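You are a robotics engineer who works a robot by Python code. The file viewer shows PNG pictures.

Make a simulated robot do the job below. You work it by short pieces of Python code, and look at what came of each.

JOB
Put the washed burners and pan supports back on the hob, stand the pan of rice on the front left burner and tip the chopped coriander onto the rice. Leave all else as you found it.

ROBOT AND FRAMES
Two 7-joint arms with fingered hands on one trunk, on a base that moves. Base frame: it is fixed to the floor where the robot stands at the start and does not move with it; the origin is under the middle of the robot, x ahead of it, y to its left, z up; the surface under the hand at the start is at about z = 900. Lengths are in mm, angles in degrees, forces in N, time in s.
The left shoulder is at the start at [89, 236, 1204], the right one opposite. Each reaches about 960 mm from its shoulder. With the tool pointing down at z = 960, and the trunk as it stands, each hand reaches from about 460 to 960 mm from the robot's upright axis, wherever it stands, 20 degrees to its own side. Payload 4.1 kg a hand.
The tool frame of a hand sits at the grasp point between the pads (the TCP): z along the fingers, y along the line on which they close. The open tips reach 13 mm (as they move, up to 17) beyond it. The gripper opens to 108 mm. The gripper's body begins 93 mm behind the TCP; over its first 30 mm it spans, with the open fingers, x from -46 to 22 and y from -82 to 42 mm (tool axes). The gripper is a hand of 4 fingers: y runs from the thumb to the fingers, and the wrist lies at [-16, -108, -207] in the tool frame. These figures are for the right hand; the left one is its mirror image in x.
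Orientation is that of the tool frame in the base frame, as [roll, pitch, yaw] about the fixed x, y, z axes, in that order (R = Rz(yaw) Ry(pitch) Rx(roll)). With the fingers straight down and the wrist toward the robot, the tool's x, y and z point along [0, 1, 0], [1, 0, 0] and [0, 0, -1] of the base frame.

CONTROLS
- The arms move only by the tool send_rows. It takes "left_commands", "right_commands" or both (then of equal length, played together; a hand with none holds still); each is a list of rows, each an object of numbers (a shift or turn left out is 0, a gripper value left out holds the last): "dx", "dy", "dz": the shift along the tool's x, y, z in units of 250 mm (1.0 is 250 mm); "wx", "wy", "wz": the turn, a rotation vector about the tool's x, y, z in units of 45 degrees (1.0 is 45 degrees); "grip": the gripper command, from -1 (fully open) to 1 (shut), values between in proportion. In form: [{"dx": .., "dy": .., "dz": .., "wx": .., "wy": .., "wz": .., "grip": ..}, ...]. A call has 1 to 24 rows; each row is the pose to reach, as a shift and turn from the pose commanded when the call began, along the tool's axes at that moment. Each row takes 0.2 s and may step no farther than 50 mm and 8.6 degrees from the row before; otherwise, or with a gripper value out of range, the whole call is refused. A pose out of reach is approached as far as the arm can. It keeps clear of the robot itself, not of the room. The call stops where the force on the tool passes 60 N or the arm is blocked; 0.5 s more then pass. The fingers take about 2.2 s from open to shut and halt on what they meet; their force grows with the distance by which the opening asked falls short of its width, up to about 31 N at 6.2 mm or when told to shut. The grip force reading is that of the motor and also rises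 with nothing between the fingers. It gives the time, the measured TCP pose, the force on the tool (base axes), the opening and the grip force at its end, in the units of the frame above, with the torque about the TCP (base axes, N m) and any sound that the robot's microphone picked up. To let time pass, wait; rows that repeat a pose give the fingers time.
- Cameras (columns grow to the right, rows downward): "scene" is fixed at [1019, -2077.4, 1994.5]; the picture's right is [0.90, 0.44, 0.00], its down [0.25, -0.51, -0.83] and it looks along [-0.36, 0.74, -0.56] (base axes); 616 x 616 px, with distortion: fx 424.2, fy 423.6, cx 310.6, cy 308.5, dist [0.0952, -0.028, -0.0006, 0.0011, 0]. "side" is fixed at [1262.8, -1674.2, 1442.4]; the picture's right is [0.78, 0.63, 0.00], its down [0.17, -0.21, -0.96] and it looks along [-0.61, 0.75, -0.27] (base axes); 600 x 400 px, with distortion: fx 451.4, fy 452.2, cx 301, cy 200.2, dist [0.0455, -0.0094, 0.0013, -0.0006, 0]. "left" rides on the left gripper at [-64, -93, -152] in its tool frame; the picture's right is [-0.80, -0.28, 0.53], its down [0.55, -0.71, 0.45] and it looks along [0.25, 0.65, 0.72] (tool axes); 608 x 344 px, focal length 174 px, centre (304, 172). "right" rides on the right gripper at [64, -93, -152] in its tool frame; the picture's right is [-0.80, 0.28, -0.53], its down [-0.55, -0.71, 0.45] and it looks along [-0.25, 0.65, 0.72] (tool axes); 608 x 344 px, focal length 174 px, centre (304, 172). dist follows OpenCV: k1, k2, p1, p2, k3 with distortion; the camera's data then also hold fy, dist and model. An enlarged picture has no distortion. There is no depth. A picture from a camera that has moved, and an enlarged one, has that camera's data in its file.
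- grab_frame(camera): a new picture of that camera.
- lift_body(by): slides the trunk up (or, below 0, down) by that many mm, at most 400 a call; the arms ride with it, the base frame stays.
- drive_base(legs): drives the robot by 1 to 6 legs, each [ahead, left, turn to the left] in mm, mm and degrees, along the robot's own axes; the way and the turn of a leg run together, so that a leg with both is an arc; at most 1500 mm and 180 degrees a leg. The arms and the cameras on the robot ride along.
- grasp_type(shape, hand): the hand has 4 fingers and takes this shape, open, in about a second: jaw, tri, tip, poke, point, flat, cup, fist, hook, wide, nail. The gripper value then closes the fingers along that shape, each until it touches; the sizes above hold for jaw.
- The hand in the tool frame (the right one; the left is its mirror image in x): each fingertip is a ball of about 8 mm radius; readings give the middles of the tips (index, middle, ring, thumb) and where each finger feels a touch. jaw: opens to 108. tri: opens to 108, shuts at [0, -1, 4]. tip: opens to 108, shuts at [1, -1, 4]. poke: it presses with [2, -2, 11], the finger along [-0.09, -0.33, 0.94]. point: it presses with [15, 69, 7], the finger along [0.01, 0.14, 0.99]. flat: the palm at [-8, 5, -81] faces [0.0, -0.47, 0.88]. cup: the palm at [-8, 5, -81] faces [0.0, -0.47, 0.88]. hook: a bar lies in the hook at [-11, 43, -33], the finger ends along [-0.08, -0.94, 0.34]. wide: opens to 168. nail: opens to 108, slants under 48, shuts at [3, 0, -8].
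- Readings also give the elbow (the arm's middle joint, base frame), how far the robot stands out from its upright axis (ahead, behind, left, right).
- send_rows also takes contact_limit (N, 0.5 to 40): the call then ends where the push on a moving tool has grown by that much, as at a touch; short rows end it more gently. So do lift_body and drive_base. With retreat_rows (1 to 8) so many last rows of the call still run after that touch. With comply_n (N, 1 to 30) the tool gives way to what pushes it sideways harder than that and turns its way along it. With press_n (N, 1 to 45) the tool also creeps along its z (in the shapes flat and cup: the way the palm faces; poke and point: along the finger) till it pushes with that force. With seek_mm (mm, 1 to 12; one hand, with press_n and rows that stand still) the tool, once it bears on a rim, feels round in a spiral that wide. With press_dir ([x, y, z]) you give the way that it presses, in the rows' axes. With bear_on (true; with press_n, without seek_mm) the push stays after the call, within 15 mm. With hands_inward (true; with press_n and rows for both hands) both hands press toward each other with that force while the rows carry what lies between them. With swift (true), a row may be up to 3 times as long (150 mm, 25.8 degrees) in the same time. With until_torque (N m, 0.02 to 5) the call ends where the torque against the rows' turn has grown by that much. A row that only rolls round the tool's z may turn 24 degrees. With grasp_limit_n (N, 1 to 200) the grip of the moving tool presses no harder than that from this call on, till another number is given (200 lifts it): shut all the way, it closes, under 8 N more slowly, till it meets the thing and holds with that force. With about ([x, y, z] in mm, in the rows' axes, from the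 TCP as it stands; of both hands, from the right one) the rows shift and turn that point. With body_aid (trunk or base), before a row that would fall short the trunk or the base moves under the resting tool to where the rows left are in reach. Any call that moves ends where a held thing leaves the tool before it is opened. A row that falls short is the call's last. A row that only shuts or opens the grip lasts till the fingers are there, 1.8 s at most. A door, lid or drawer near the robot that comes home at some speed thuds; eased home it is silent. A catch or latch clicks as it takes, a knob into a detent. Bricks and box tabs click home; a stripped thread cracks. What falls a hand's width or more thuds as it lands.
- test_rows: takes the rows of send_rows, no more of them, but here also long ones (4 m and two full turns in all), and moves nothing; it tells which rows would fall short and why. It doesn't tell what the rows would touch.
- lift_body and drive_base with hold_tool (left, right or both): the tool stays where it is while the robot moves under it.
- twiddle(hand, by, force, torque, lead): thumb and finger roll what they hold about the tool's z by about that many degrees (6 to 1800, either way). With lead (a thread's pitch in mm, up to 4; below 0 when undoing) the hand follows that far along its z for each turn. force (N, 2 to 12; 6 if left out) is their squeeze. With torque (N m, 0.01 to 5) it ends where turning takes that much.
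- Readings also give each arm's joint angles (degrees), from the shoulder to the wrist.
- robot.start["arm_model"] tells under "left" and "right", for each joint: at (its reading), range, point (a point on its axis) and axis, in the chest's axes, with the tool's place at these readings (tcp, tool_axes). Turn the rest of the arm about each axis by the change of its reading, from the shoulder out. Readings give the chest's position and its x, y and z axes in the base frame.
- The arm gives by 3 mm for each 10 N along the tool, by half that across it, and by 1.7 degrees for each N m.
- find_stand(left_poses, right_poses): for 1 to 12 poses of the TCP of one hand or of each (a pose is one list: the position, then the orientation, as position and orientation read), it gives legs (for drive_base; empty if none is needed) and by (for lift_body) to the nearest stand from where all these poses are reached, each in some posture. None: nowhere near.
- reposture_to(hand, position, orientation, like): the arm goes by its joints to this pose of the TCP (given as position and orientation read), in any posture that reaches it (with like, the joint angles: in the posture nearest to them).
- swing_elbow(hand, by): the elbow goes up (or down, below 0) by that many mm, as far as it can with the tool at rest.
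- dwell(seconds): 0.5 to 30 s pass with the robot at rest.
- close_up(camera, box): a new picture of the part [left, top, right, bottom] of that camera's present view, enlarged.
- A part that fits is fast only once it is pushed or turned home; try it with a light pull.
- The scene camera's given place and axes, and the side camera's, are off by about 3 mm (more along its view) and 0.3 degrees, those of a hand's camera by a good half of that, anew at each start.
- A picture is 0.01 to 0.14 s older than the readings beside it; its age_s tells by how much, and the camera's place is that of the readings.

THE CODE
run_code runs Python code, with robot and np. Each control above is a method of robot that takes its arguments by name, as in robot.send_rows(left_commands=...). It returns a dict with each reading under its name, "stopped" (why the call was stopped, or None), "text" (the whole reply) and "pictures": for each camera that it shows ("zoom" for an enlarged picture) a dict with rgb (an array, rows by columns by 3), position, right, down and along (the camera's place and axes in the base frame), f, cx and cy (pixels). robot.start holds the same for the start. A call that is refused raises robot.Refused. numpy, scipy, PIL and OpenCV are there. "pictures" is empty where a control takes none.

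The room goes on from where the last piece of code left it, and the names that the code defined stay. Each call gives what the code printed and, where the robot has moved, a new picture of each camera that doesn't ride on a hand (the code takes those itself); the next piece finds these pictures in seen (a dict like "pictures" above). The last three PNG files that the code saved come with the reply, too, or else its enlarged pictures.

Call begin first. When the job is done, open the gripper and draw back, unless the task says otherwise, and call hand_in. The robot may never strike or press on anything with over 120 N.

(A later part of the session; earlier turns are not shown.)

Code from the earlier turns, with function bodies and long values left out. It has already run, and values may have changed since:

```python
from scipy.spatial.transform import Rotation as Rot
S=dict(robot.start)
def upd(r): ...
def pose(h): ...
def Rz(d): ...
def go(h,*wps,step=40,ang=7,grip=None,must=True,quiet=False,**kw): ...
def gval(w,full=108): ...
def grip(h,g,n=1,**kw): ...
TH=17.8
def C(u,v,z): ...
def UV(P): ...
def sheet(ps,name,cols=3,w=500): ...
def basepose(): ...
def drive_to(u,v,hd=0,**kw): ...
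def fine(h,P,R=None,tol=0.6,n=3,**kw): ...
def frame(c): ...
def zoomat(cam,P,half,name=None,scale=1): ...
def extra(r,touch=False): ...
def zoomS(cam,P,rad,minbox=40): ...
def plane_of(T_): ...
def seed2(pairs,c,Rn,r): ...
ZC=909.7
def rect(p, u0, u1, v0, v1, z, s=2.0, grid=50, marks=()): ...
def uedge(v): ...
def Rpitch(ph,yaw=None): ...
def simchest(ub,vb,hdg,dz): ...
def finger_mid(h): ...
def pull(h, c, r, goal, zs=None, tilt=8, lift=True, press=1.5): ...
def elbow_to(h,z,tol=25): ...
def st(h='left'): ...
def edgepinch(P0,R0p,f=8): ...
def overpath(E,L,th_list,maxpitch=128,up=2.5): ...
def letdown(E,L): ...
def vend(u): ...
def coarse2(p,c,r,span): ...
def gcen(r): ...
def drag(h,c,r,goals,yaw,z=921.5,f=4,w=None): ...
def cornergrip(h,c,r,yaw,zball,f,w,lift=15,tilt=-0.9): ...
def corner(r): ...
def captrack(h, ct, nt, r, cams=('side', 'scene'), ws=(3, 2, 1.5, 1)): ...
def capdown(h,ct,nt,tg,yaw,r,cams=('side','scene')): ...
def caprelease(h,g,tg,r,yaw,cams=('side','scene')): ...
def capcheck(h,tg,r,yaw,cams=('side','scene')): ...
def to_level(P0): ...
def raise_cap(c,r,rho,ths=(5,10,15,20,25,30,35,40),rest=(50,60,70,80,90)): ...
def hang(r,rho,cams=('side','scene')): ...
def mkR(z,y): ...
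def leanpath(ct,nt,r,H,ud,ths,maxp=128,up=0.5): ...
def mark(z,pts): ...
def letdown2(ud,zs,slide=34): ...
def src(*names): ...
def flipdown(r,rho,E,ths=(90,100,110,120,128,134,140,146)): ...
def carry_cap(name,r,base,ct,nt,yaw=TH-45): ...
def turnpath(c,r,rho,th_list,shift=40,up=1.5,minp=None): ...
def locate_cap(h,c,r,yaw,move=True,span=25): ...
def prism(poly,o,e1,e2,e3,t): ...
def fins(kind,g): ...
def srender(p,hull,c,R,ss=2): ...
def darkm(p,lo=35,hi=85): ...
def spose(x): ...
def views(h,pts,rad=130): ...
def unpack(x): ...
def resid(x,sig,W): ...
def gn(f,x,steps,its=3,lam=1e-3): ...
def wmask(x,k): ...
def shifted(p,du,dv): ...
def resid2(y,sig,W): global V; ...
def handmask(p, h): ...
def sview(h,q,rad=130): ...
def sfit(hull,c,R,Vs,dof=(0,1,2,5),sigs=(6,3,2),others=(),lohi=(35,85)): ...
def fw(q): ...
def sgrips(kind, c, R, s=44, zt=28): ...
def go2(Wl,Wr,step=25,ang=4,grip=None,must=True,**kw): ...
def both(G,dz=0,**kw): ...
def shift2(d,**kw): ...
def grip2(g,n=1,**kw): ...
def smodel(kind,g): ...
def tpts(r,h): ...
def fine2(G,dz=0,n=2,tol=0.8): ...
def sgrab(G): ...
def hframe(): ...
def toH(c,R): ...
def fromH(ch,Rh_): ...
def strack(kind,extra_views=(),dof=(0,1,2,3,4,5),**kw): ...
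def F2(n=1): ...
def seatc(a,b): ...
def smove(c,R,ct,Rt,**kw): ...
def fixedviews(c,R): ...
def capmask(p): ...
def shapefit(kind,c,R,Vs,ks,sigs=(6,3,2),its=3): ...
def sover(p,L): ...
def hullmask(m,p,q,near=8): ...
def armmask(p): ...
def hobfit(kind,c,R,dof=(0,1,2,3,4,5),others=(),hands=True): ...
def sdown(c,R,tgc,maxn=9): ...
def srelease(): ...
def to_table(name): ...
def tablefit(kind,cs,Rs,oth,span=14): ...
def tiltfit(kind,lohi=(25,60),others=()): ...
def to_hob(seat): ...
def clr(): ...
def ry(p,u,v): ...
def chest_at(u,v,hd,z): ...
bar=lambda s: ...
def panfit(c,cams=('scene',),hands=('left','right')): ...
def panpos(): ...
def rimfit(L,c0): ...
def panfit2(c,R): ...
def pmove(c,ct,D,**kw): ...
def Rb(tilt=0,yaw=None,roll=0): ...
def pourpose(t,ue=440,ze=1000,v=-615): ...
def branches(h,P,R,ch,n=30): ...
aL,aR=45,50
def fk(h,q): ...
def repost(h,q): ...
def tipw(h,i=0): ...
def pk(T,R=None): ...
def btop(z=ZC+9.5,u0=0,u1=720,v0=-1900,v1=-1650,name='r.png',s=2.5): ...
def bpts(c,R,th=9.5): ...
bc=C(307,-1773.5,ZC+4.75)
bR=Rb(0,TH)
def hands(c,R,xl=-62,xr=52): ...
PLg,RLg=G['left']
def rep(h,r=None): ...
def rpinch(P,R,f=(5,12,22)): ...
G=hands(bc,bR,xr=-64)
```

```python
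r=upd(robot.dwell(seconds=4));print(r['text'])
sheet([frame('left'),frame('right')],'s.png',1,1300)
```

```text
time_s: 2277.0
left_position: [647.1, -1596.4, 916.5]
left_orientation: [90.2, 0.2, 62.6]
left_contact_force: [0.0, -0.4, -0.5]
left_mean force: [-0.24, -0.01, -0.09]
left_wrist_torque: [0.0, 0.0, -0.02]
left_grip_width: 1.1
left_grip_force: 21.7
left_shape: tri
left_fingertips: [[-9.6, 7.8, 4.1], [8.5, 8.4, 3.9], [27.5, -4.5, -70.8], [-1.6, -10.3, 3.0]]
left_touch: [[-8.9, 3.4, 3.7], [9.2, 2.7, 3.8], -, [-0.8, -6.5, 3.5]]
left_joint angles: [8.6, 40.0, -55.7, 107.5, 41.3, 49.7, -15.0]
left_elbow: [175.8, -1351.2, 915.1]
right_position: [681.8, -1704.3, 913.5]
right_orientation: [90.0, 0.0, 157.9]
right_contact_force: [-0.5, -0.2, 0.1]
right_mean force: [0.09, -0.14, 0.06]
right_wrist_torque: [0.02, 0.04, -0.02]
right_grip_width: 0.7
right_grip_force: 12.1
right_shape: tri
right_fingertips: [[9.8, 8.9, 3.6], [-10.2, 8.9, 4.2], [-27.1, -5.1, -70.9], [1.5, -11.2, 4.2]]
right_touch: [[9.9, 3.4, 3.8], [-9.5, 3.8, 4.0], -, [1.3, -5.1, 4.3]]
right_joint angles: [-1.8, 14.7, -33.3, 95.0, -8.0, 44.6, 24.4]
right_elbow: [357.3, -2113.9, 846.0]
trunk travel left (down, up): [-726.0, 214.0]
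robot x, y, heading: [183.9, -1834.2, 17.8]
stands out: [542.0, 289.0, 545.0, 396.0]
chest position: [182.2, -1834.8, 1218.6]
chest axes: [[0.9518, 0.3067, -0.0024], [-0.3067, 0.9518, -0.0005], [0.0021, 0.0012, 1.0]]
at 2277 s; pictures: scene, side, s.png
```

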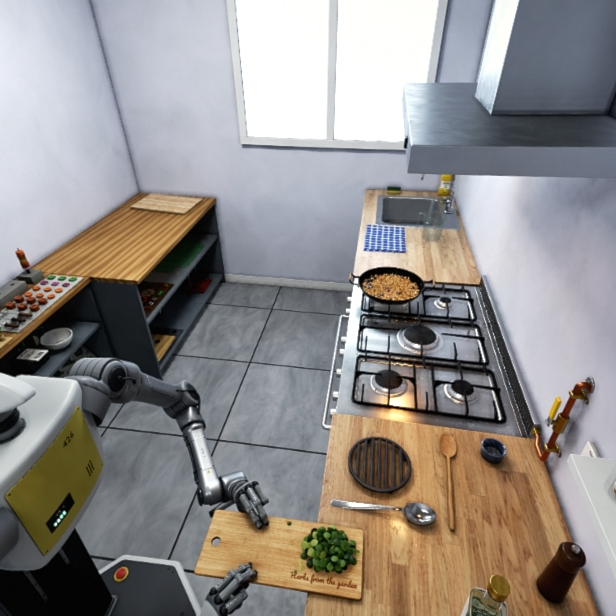

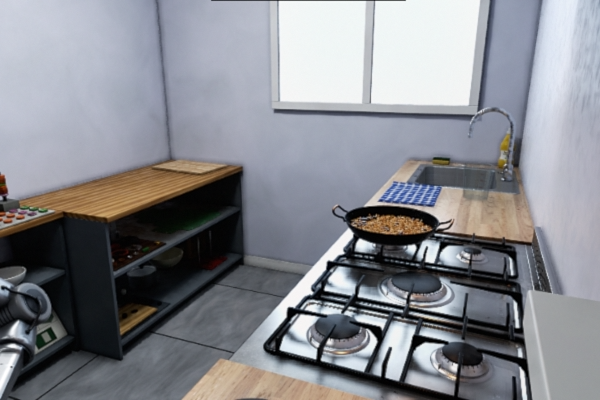

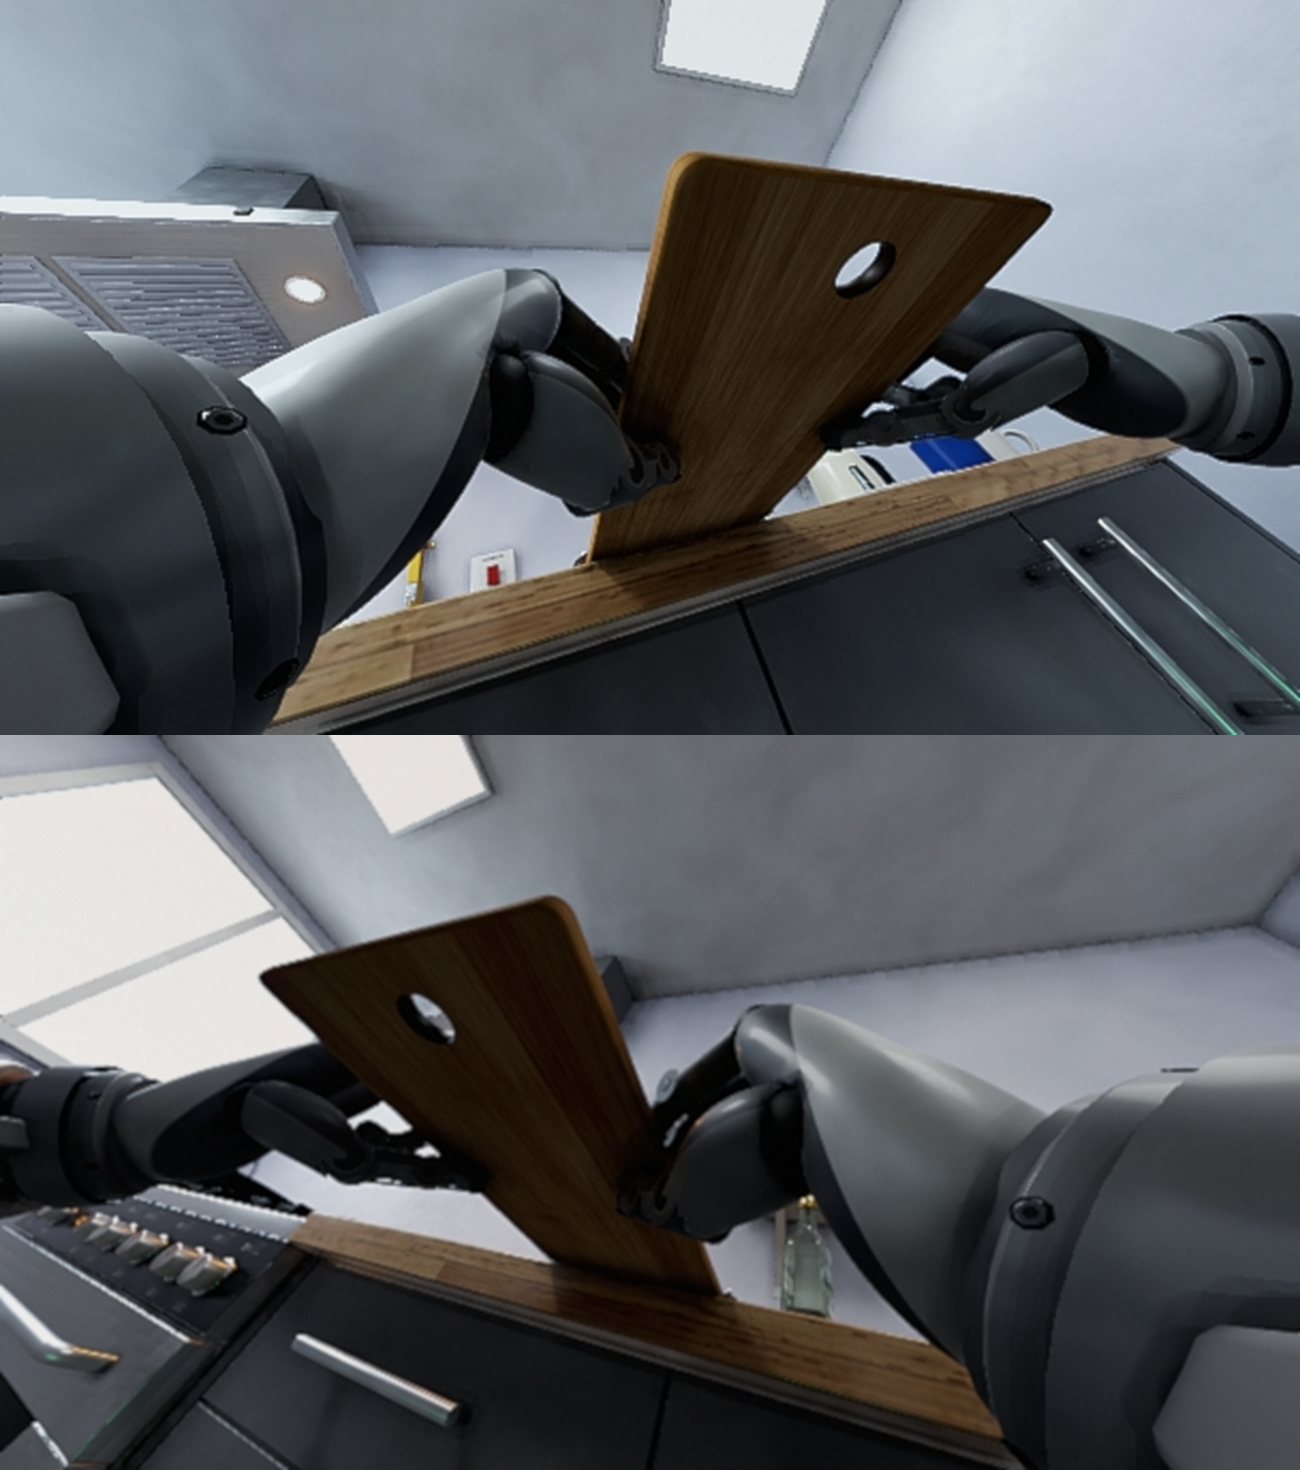

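```python
grip('right',1,n=2,grasp_limit_n=22)
Pl,Rl=pose('left');Pr,Rr=pose('right')
zz=924.
go2([(np.r_[Pl[:2],zz],Rl)],[(np.r_[Pr[:2],zz],Rr)],step=1.5)
def FT(n=3):
    acc={h:[] for h in('left','right')};tq={h:[] for h in acc}
    for i in range(n*2):
        upd(robot.dwell(seconds=0.5))
        for h in acc: acc[h].append(S[h+'_mean force']);tq[h].append(S[h+'_wrist_torque'])
    for h in acc: print(h,np.round(UV(pose(h)[0]),1),'F',np.round(UV(np.mean(acc[h],0)),2).tolist(),'T',np.round(UV(np.mean(tq[h],0)),3).tolist(),'gf',S[h+'_grip_force'],'w',S[h+'_grip_width'])
FT()
pz=btop(u0=-30,u1=520,z=zz+4)
bc=C(191,-1772.5,zz-0.5)
sheet([mark(z,bpts(bc,bR)) for z in(zoomS('left',C(200,-1770,ZC),130),zoomS('right',C(200,-1770,ZC),130))],'s.png',1,1300)
```

```text
left [  129.3 -1718.5   922.8] F [0.19, 0.07, -0.79] T [-0.046, 0.015, -0.007] gf 22.3 w 1.2
right [  127.6 -1830.6   925.5] F [-0.08, -0.11, -2.19] T [0.007, 0.075, -0.007] gf 21.8 w 0.4
at 2283 s; pictures: scene, side, r.png, s.png
```

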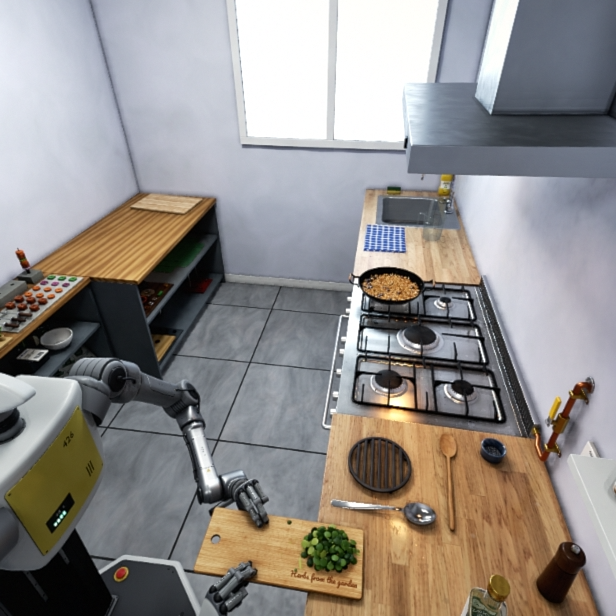

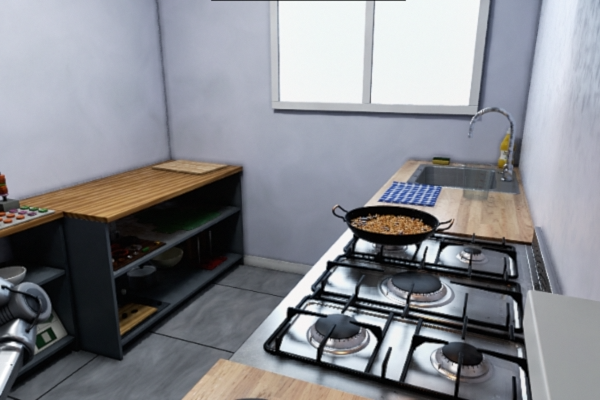

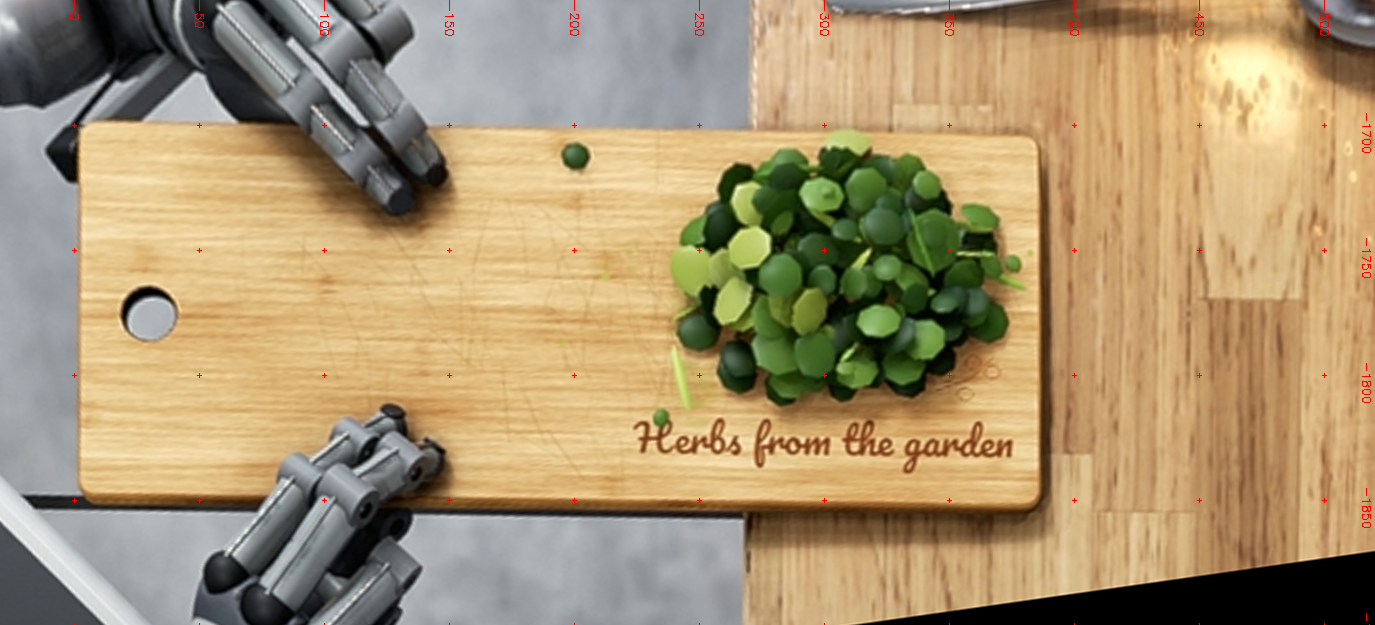

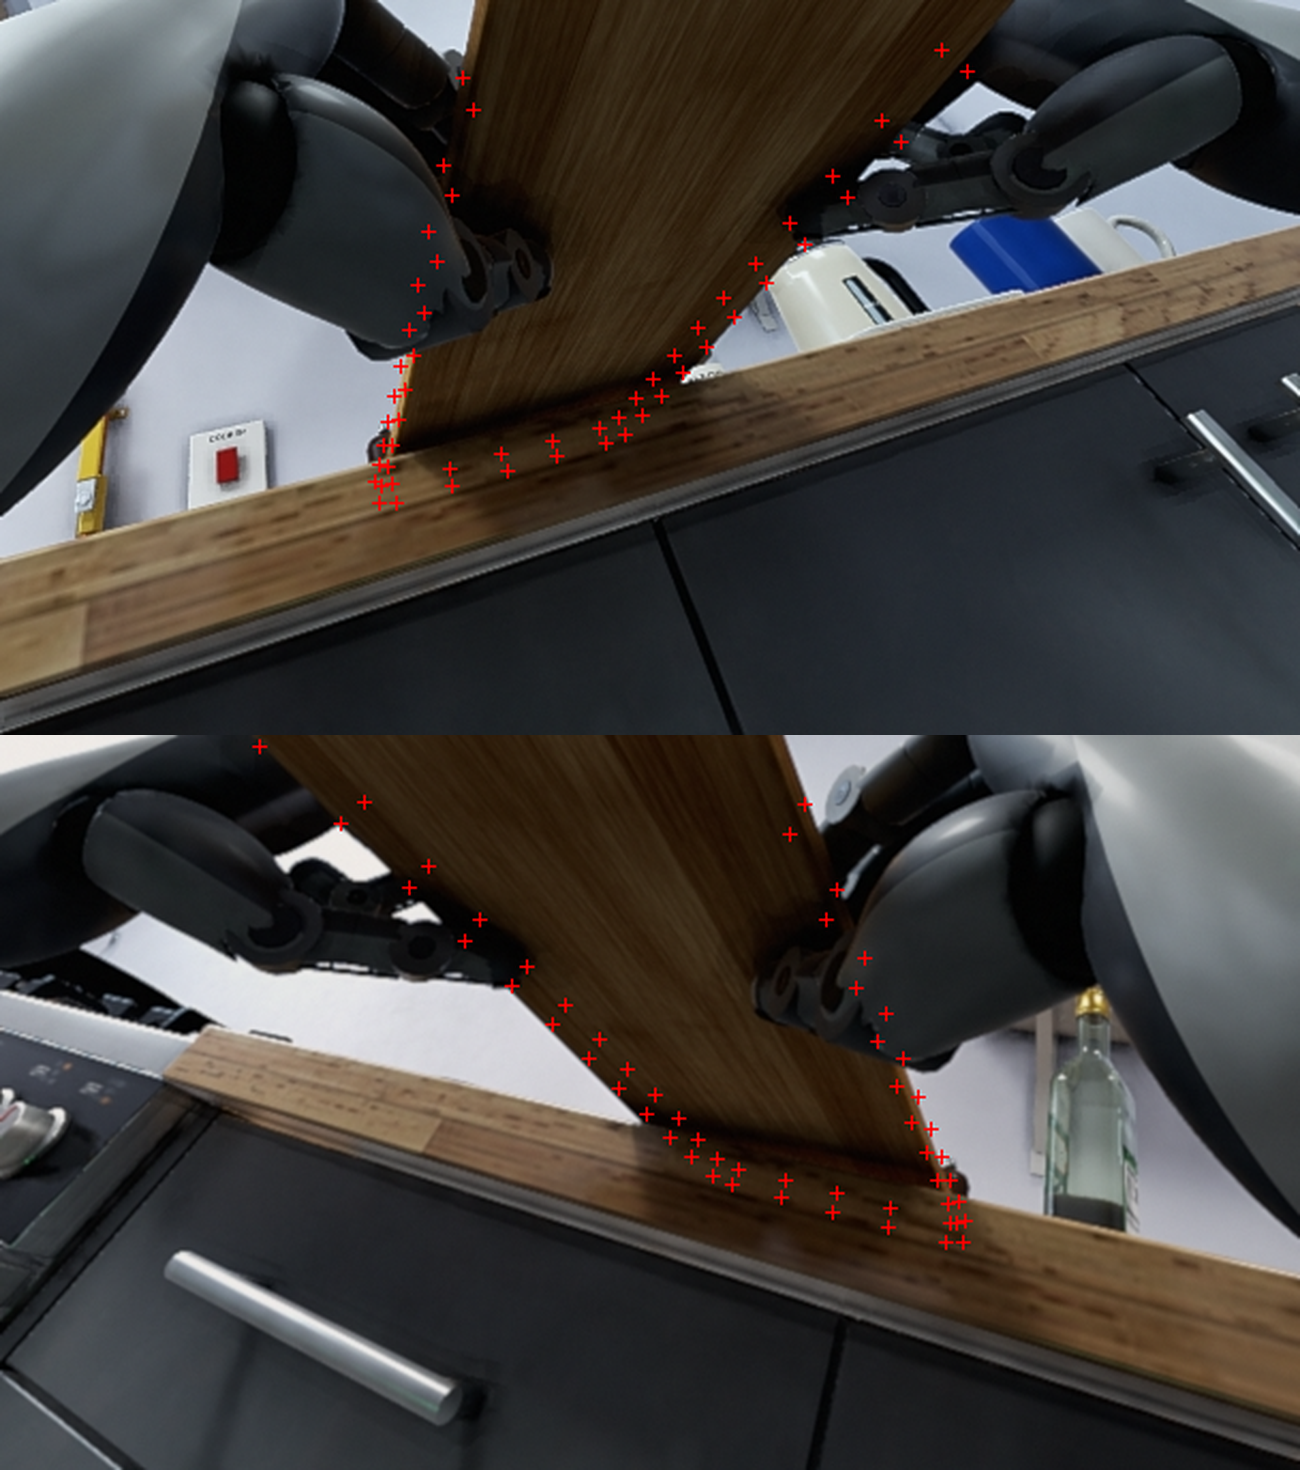

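```python
Pl,Rl=pose('left');Pr,Rr=pose('right')
G={'left':(np.r_[Pl[:2],915.5],Rl),'right':(np.r_[Pr[:2],915.0],Rr)}
both(G,step=1.5);fine2(G)
FT(1)
grip('right',1,n=1,grasp_limit_n=8);grip('right',gval(8),n=1);grip('right',gval(16),n=2);rep('right');rep('left')
grip('right',gval(30),n=2)
P,R=pose('right');go('right',(P-R[:,2]*50,R),step=8)
bc=C(191,-1772.5,ZC+4.75)
G=hands(bc,bR,xr=52)
pz=btop(u0=-30,u1=520)
sheet([mark(z,bpts(bc,bR)) for z in(zoomS('left',C(200,-1770,ZC),130),zoomS('right',C(200,-1770,ZC),130))],'s.png',1,1300)
```

```text
left [  129.4 -1717.1   915.4] F [-0.63, 0.29, -2.26] T [-0.025, 0.003, 0.025] gf 21.5 w 1.0
right [  128.2 -1830.1   913.7] F [0.55, -0.02, 0.78] T [0.078, -0.004, -0.04] gf 21.9 w 1.2
right [  127.8 -1829.9   913.9] w 18.0 gf 0.2 F [ 0.3 -0.2  0. ] T [0. 0. 0.] tips [[124.6, -1820.9, 929.1], [137.7, -1833.3, 928.6], [130.0, -1827.6, 897.2]] touch [None, None, None, None]
left [  129.5 -1717.1   915.4] w 1.3 gf 22.5 F [-0.4  0.4 -1.9] T [-0. -0. -0.] tips [[125.2, -1727.1, 923.3], [138.9, -1712.0, 923.6], [130.4, -1720.3, 905.1]] touch [[125.0, -1727.0, 918.0], [139.0, -1712.0, 918.0], None, [130.0, -1720.0, 910.0]]
at 2295 s; pictures: scene, side, r.png, s.png
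```

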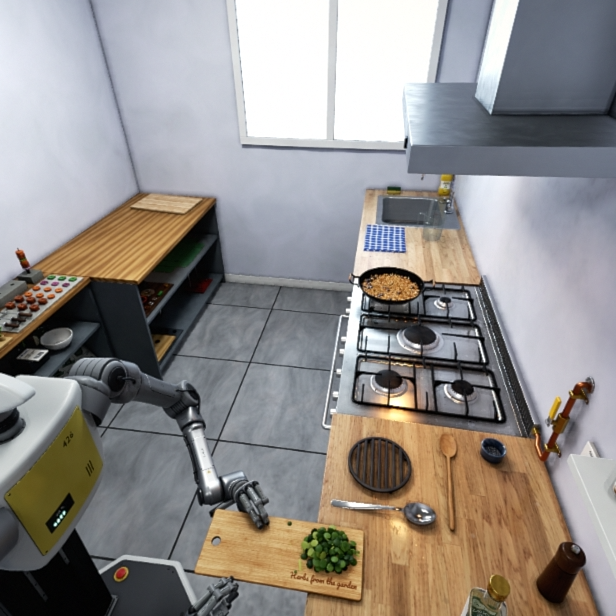

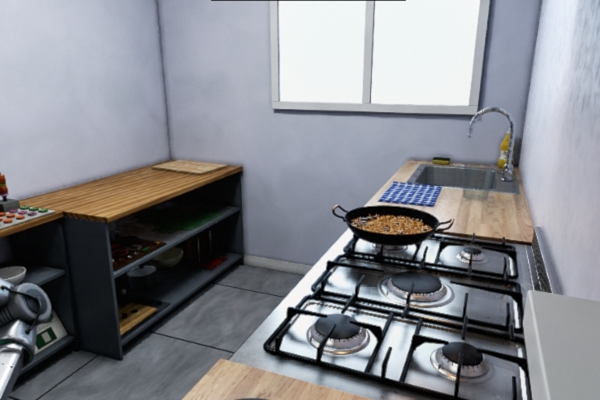

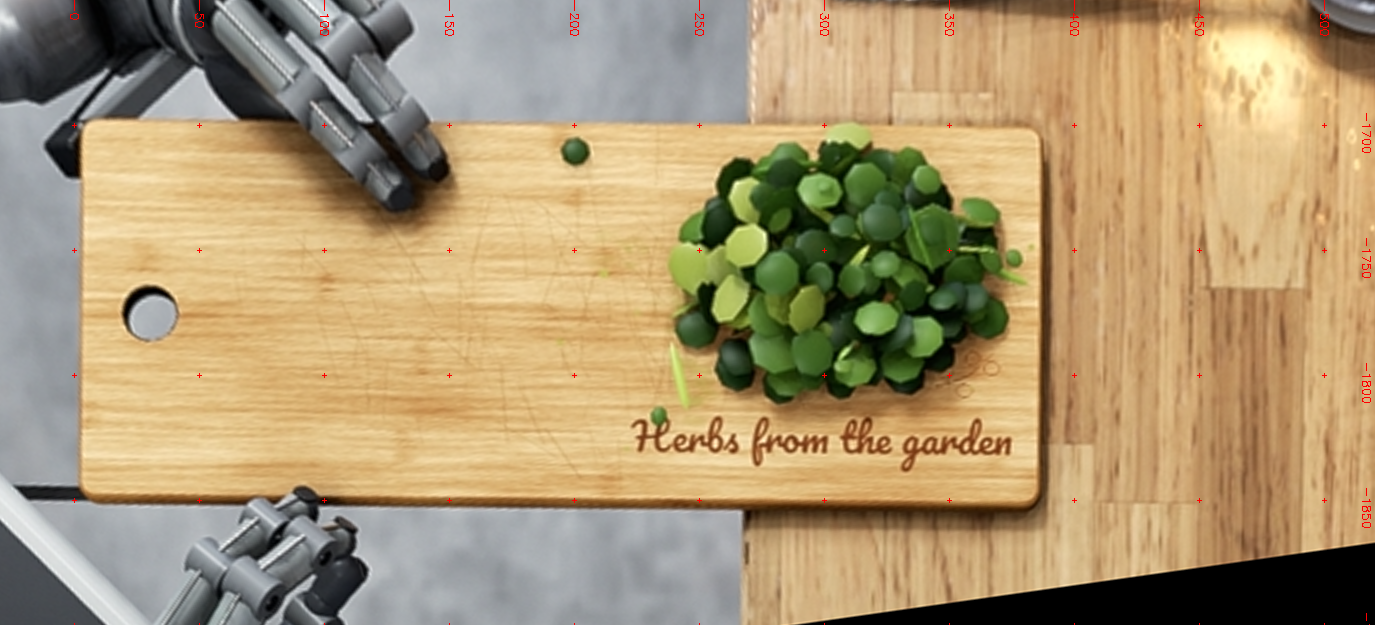

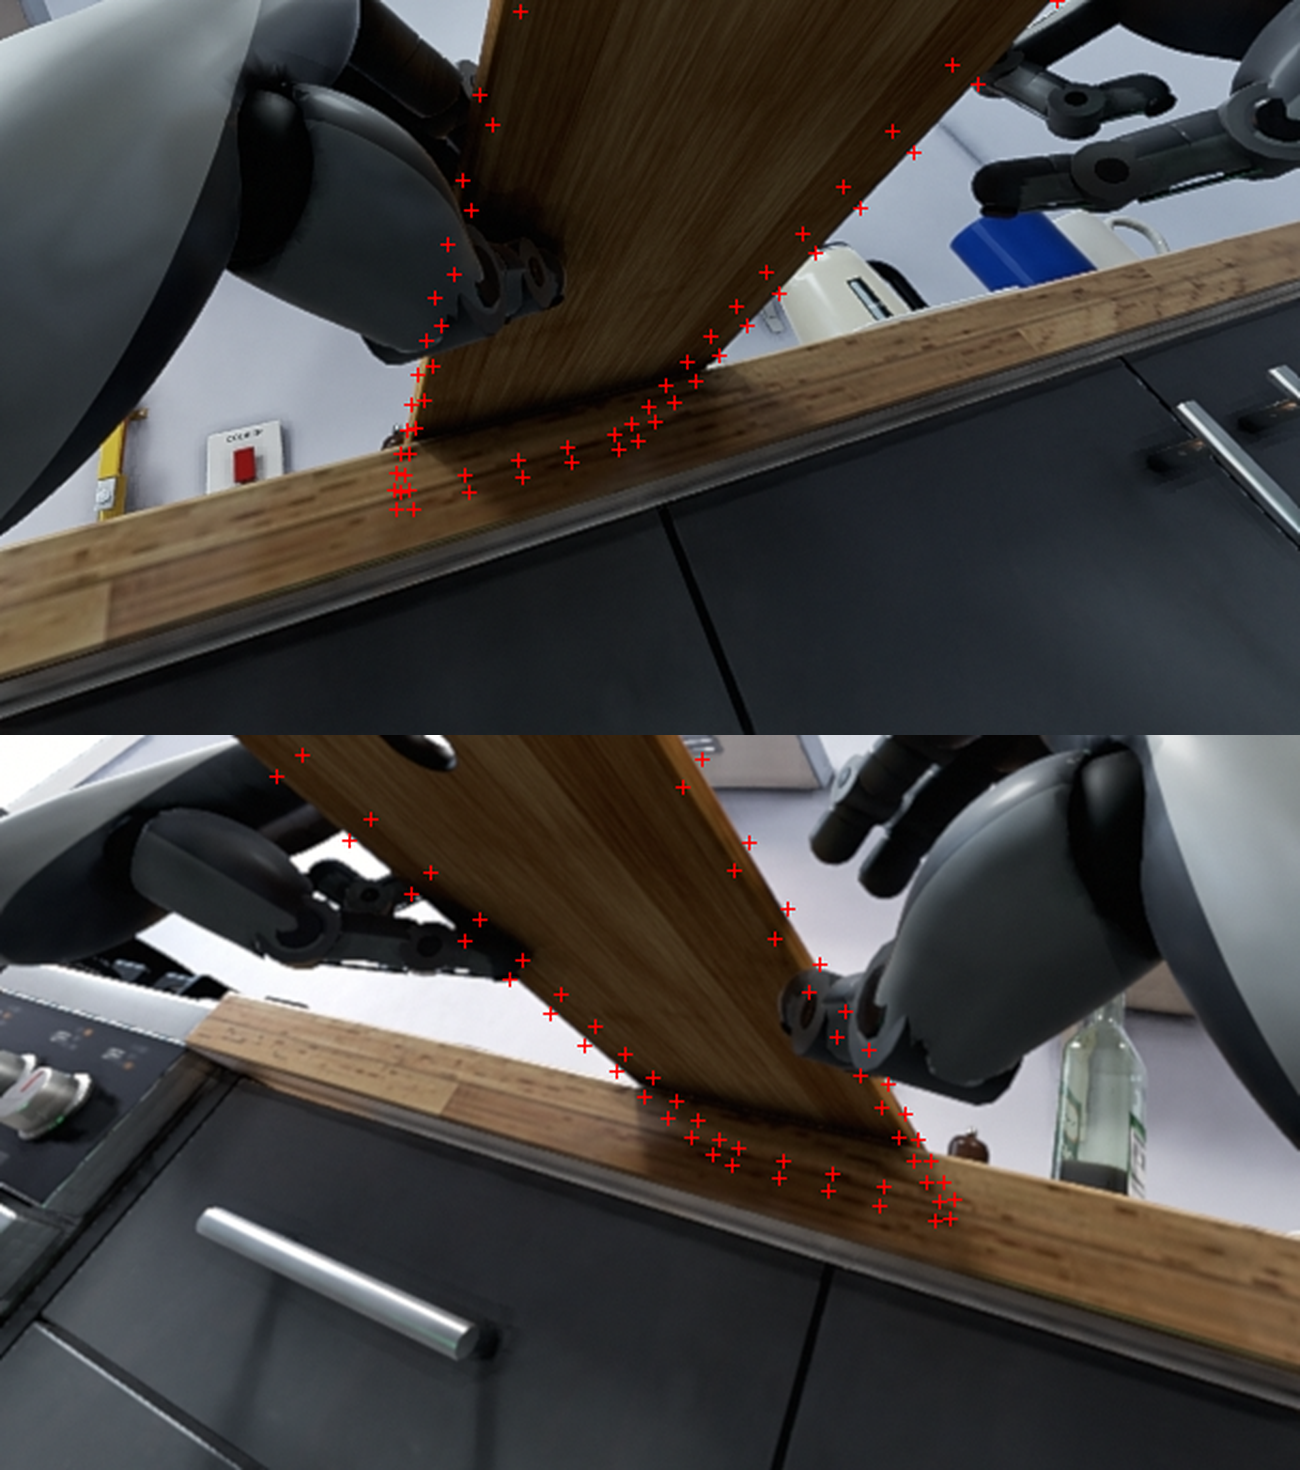

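```python
bc=C(191.5,-1772,ZC+4.75);bR=Rb(0,TH-0.4)
G=hands(bc,bR,xr=54.5)
P,R=pose('right');go('right',(P+C(0,-12,0),R),step=8)
rpinch(*G['right'],f=(5,12,22))
FT(1)
pz=btop(u0=-30,u1=520)
sheet([zoomS('left',C(240,-1800,ZC),70),zoomS('right',C(240,-1820,ZC),50)],'s.png',2,950)
```

```text
right [  245.7 -1831.    913.2] w 13.8 gf 0.0 F [ 0.2  0.1 -0. ] T [ 0. -0. -0.] tips [[241.4, -1821.5, 928.5], [256.2, -1833.8, 927.9], [248.1, -1828.4, 896.8]] touch [None, None, None, None]
dz 1.7499999999998863
right [  246.9 -1831.4   916. ] w 0.6 gf 22.2 F [ 0.3 -0.   0. ] T [-0.  -0.1 -0. ] tips [[243.7, -1823.7, 924.2], [256.9, -1834.4, 923.6], [249.2, -1827.6, 906.6]] touch [[243.0, -1823.0, 919.0], [257.0, -1835.0, 919.0], None, [249.0, -1828.0, 911.0]]
left [  129.2 -1716.7   915.2] w 1.8 gf 21.8 F [-0.9  0.8 -1.6] T [ 0. -0. -0.] tips [[125.8, -1725.8, 923.1], [138.9, -1712.2, 923.8], [130.2, -1719.9, 904.9]] touch [[125.0, -1726.0, 918.0], [139.0, -1713.0, 918.0], None, [130.0, -1720.0, 908.0]]
left [  129.3 -1716.6   915.2] F [-1.54, 0.89, -1.61] T [-0.001, -0.052, -0.025] gf 21.7 w 1.3
right [  245.6 -1830.4   914.9] F [1.24, -1.43, -0.01] T [0.003, 0.01, -0.025] gf 22.1 w 0.3
at 2318 s; pictures: scene, side, r.png, s.png
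```

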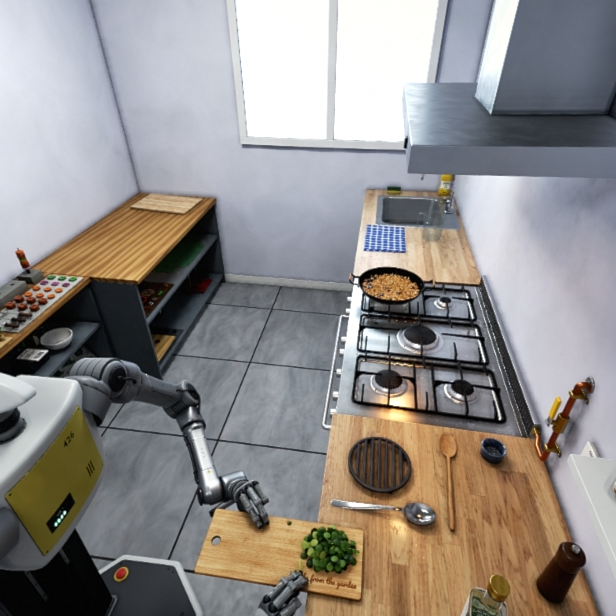

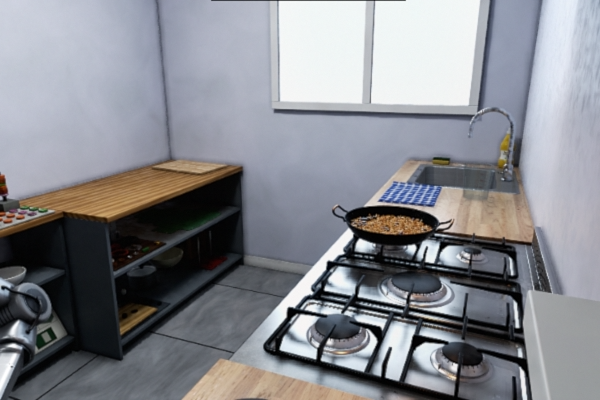

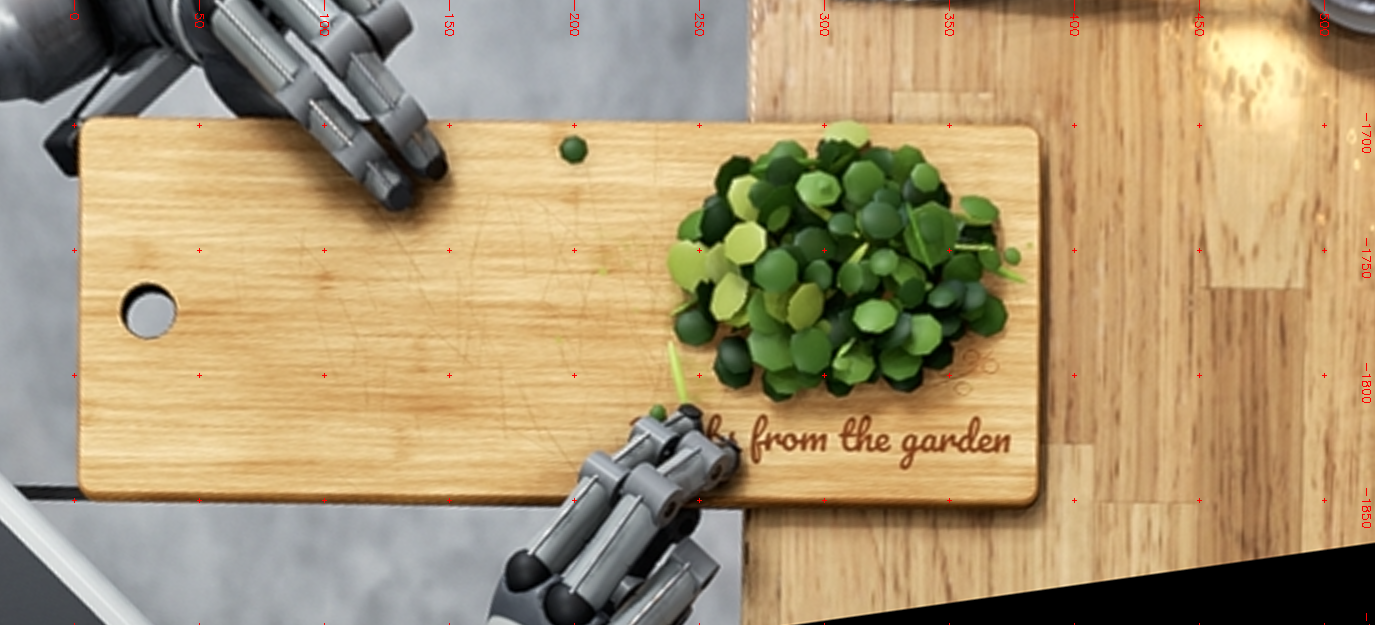

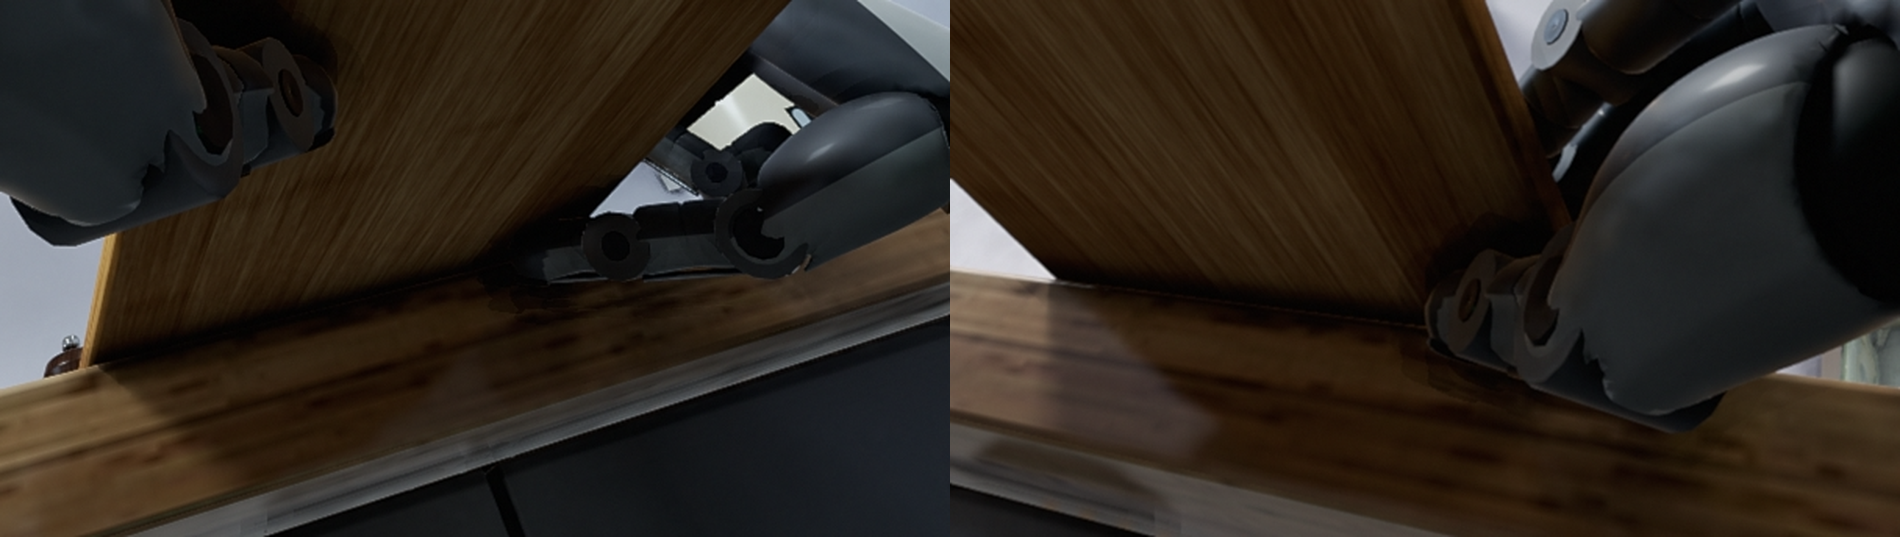

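```python
bc=C(191.3,-1771.3,ZC+4.75);bR=Rb(0,TH-0.4)
GB={h:(bR.T@(pose(h)[0]-bc),bR.T@pose(h)[1]) for h in('left','right')}
for h in GB: print(h,GB[h][0],Rot.from_matrix(GB[h][1]@Rpitch(0,-aL if h=='left' else aR).T).as_rotvec(degrees=True))
def bh(c,R): return {h:(c+R@GB[h][0],R@GB[h][1]) for h in GB}
def bnom():
    # board pose from the two hands
    Rs=Rot.from_matrix([pose(h)[1]@GB[h][1].T for h in GB]).mean().as_matrix()
    d0=Rs@(GB['right'][0]-GB['left'][0]);d1=pose('right')[0]-pose('left')[0]
    w=np.cross(d0,d1)/np.linalg.norm(d0)/np.linalg.norm(d1);Rs=Rot.from_rotvec(w).as_matrix()@Rs
    c=np.mean([pose(h)[0]-Rs@GB[h][0] for h in GB],0);return c,Rs
REF={h:frame(h) for h in GB}
def nearpts(c,R): return c+np.array([[-190,75,0],[-190,-75,0],[-163,0,-4.75]])@R.T
def bview(name='s.png',extra_=()):
    c,R=bnom();print('board',np.round(UV(c),1),'ypr',np.round(Rot.from_matrix(Rz(-TH)@R).as_euler('ZYX',degrees=True),1))
    ims=[mark(zoomS(h,c+R@[-110,0,0],120),bpts(c,R)) for h in GB]
    sheet(ims+list(extra_),name,2,950);return c,R
ims0=[mark(zoomS(h,bc+bR@[-110,0,0],120),bpts(bc,bR)) for h in GB]
both(bh(bc+[0,0,20],bR),step=2)
FT(2)
c,R=bview(extra_=ims0)
pz=btop(u0=-30,u1=520,z=c[2]+4.75)
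```

```text
left [-62.3  54.3   0.8] [-0.  -0.   0.1]
right [ 54.7 -58.7   0.5] [ 0.  -0.1 -0.1]
left [  128.9 -1717.2   936.9] F [-0.87, 0.7, -1.57] T [-0.004, -0.02, 0.002] gf 22.5 w 1.5
right [  246.6 -1829.8   936.2] F [0.93, -0.99, -1.89] T [-0.003, 0.024, 0.007] gf 22.0 w 0.2
board [  191.6 -1771.3   935.9] ypr [0.3 0.2 0. ]
at 2322 s; pictures: scene, side, s.png, r.png
```

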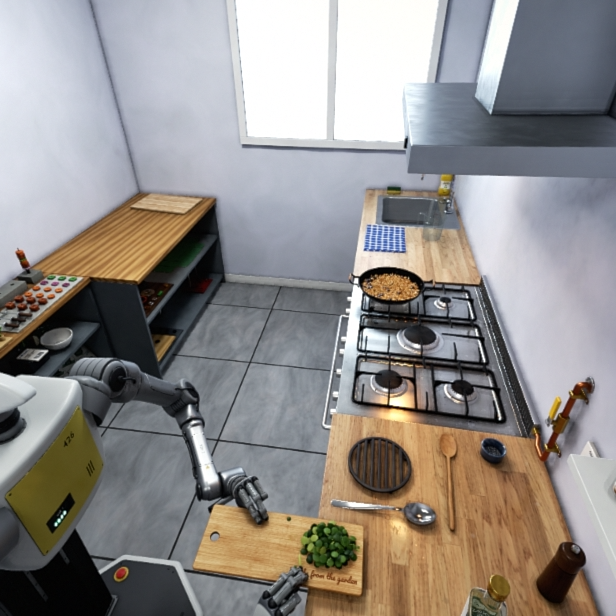

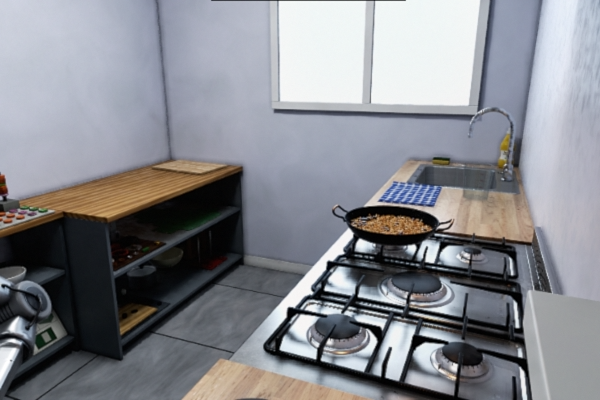

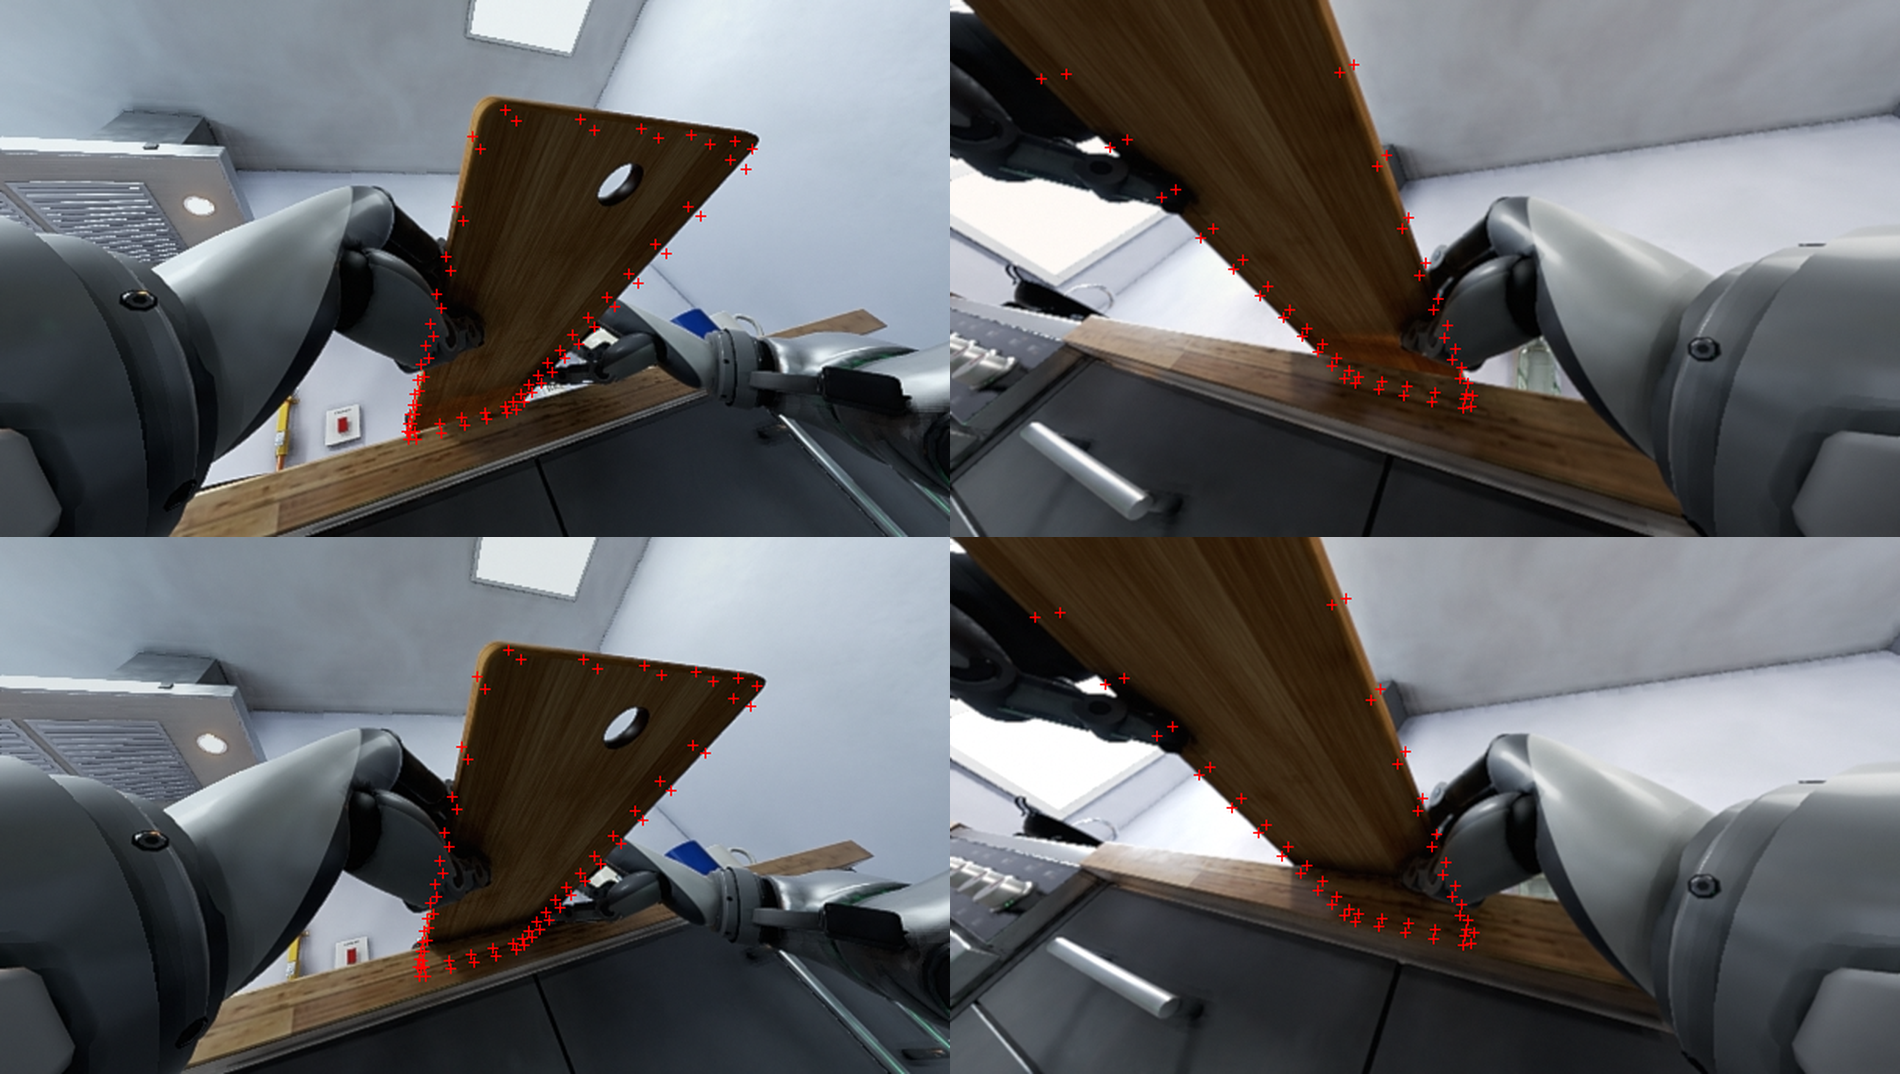

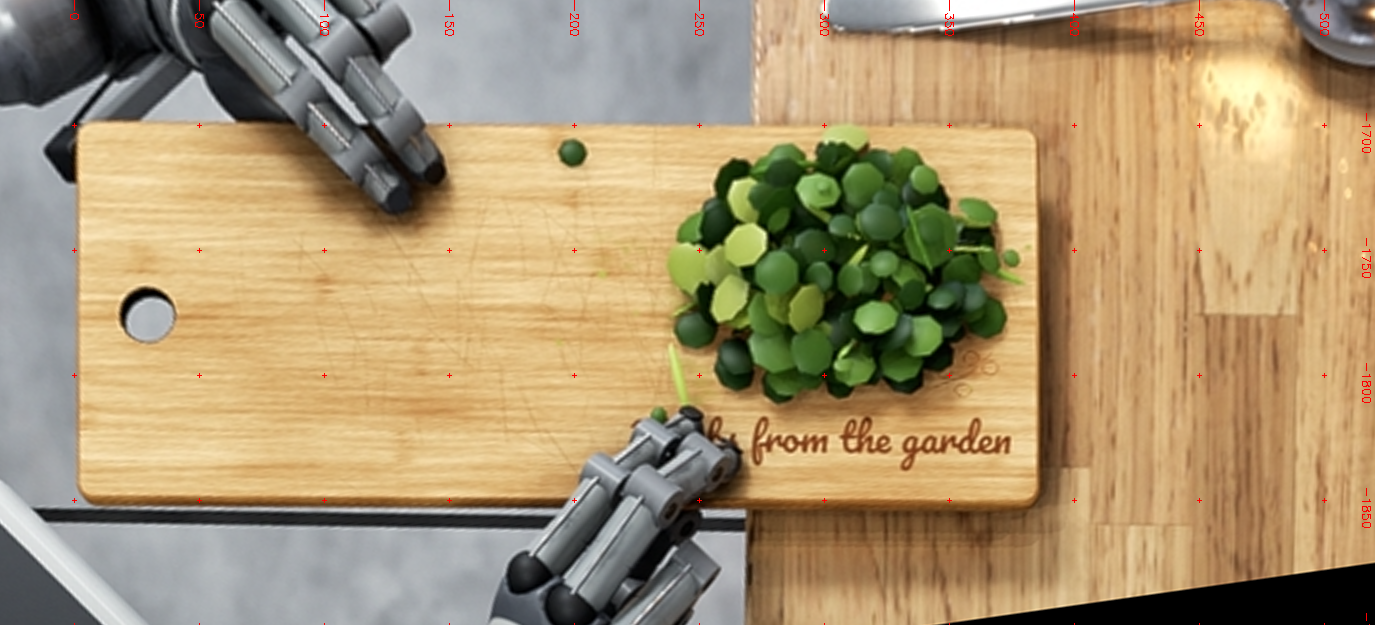

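```python
r=upd(robot.lift_body(by=150.,contact_limit=15));extra(r);print(S['chest position'])
c,R=bview()
B,hd=basepose();print(UV(B),hd-TH)
drive_to(-390,-1400,hd-TH,contact_limit=15)
FT(1)
c,R=bnom()
c,R=bview(extra_=[zoomat('scene',c+R@[100,0,0],150),zoomat('side',c+R@[100,0,0],120)])
```

```text
[183.6, -1833.6, 1367.3]
board [  191.1 -1772.2  1084.6] ypr [-0.1  0.3  0. ]
[ -385.6 -1802.6     0. ] 0.06057882551410643
base [ -395.5 -1398.2] 0.3
left [  122.8 -1311.2  1087.3] F [-1.05, 0.82, -1.51] T [-0.003, -0.025, 0.005] gf 22.1 w 1.9
right [  240.3 -1422.7  1084.2] F [1.01, -0.84, -1.83] T [-0.008, 0.008, 0.015] gf 21.9 w 0.7
board [  185.4 -1364.7  1085.1] ypr [0.5 0.8 0.6]
at 2343 s; pictures: scene, side, s.png
```

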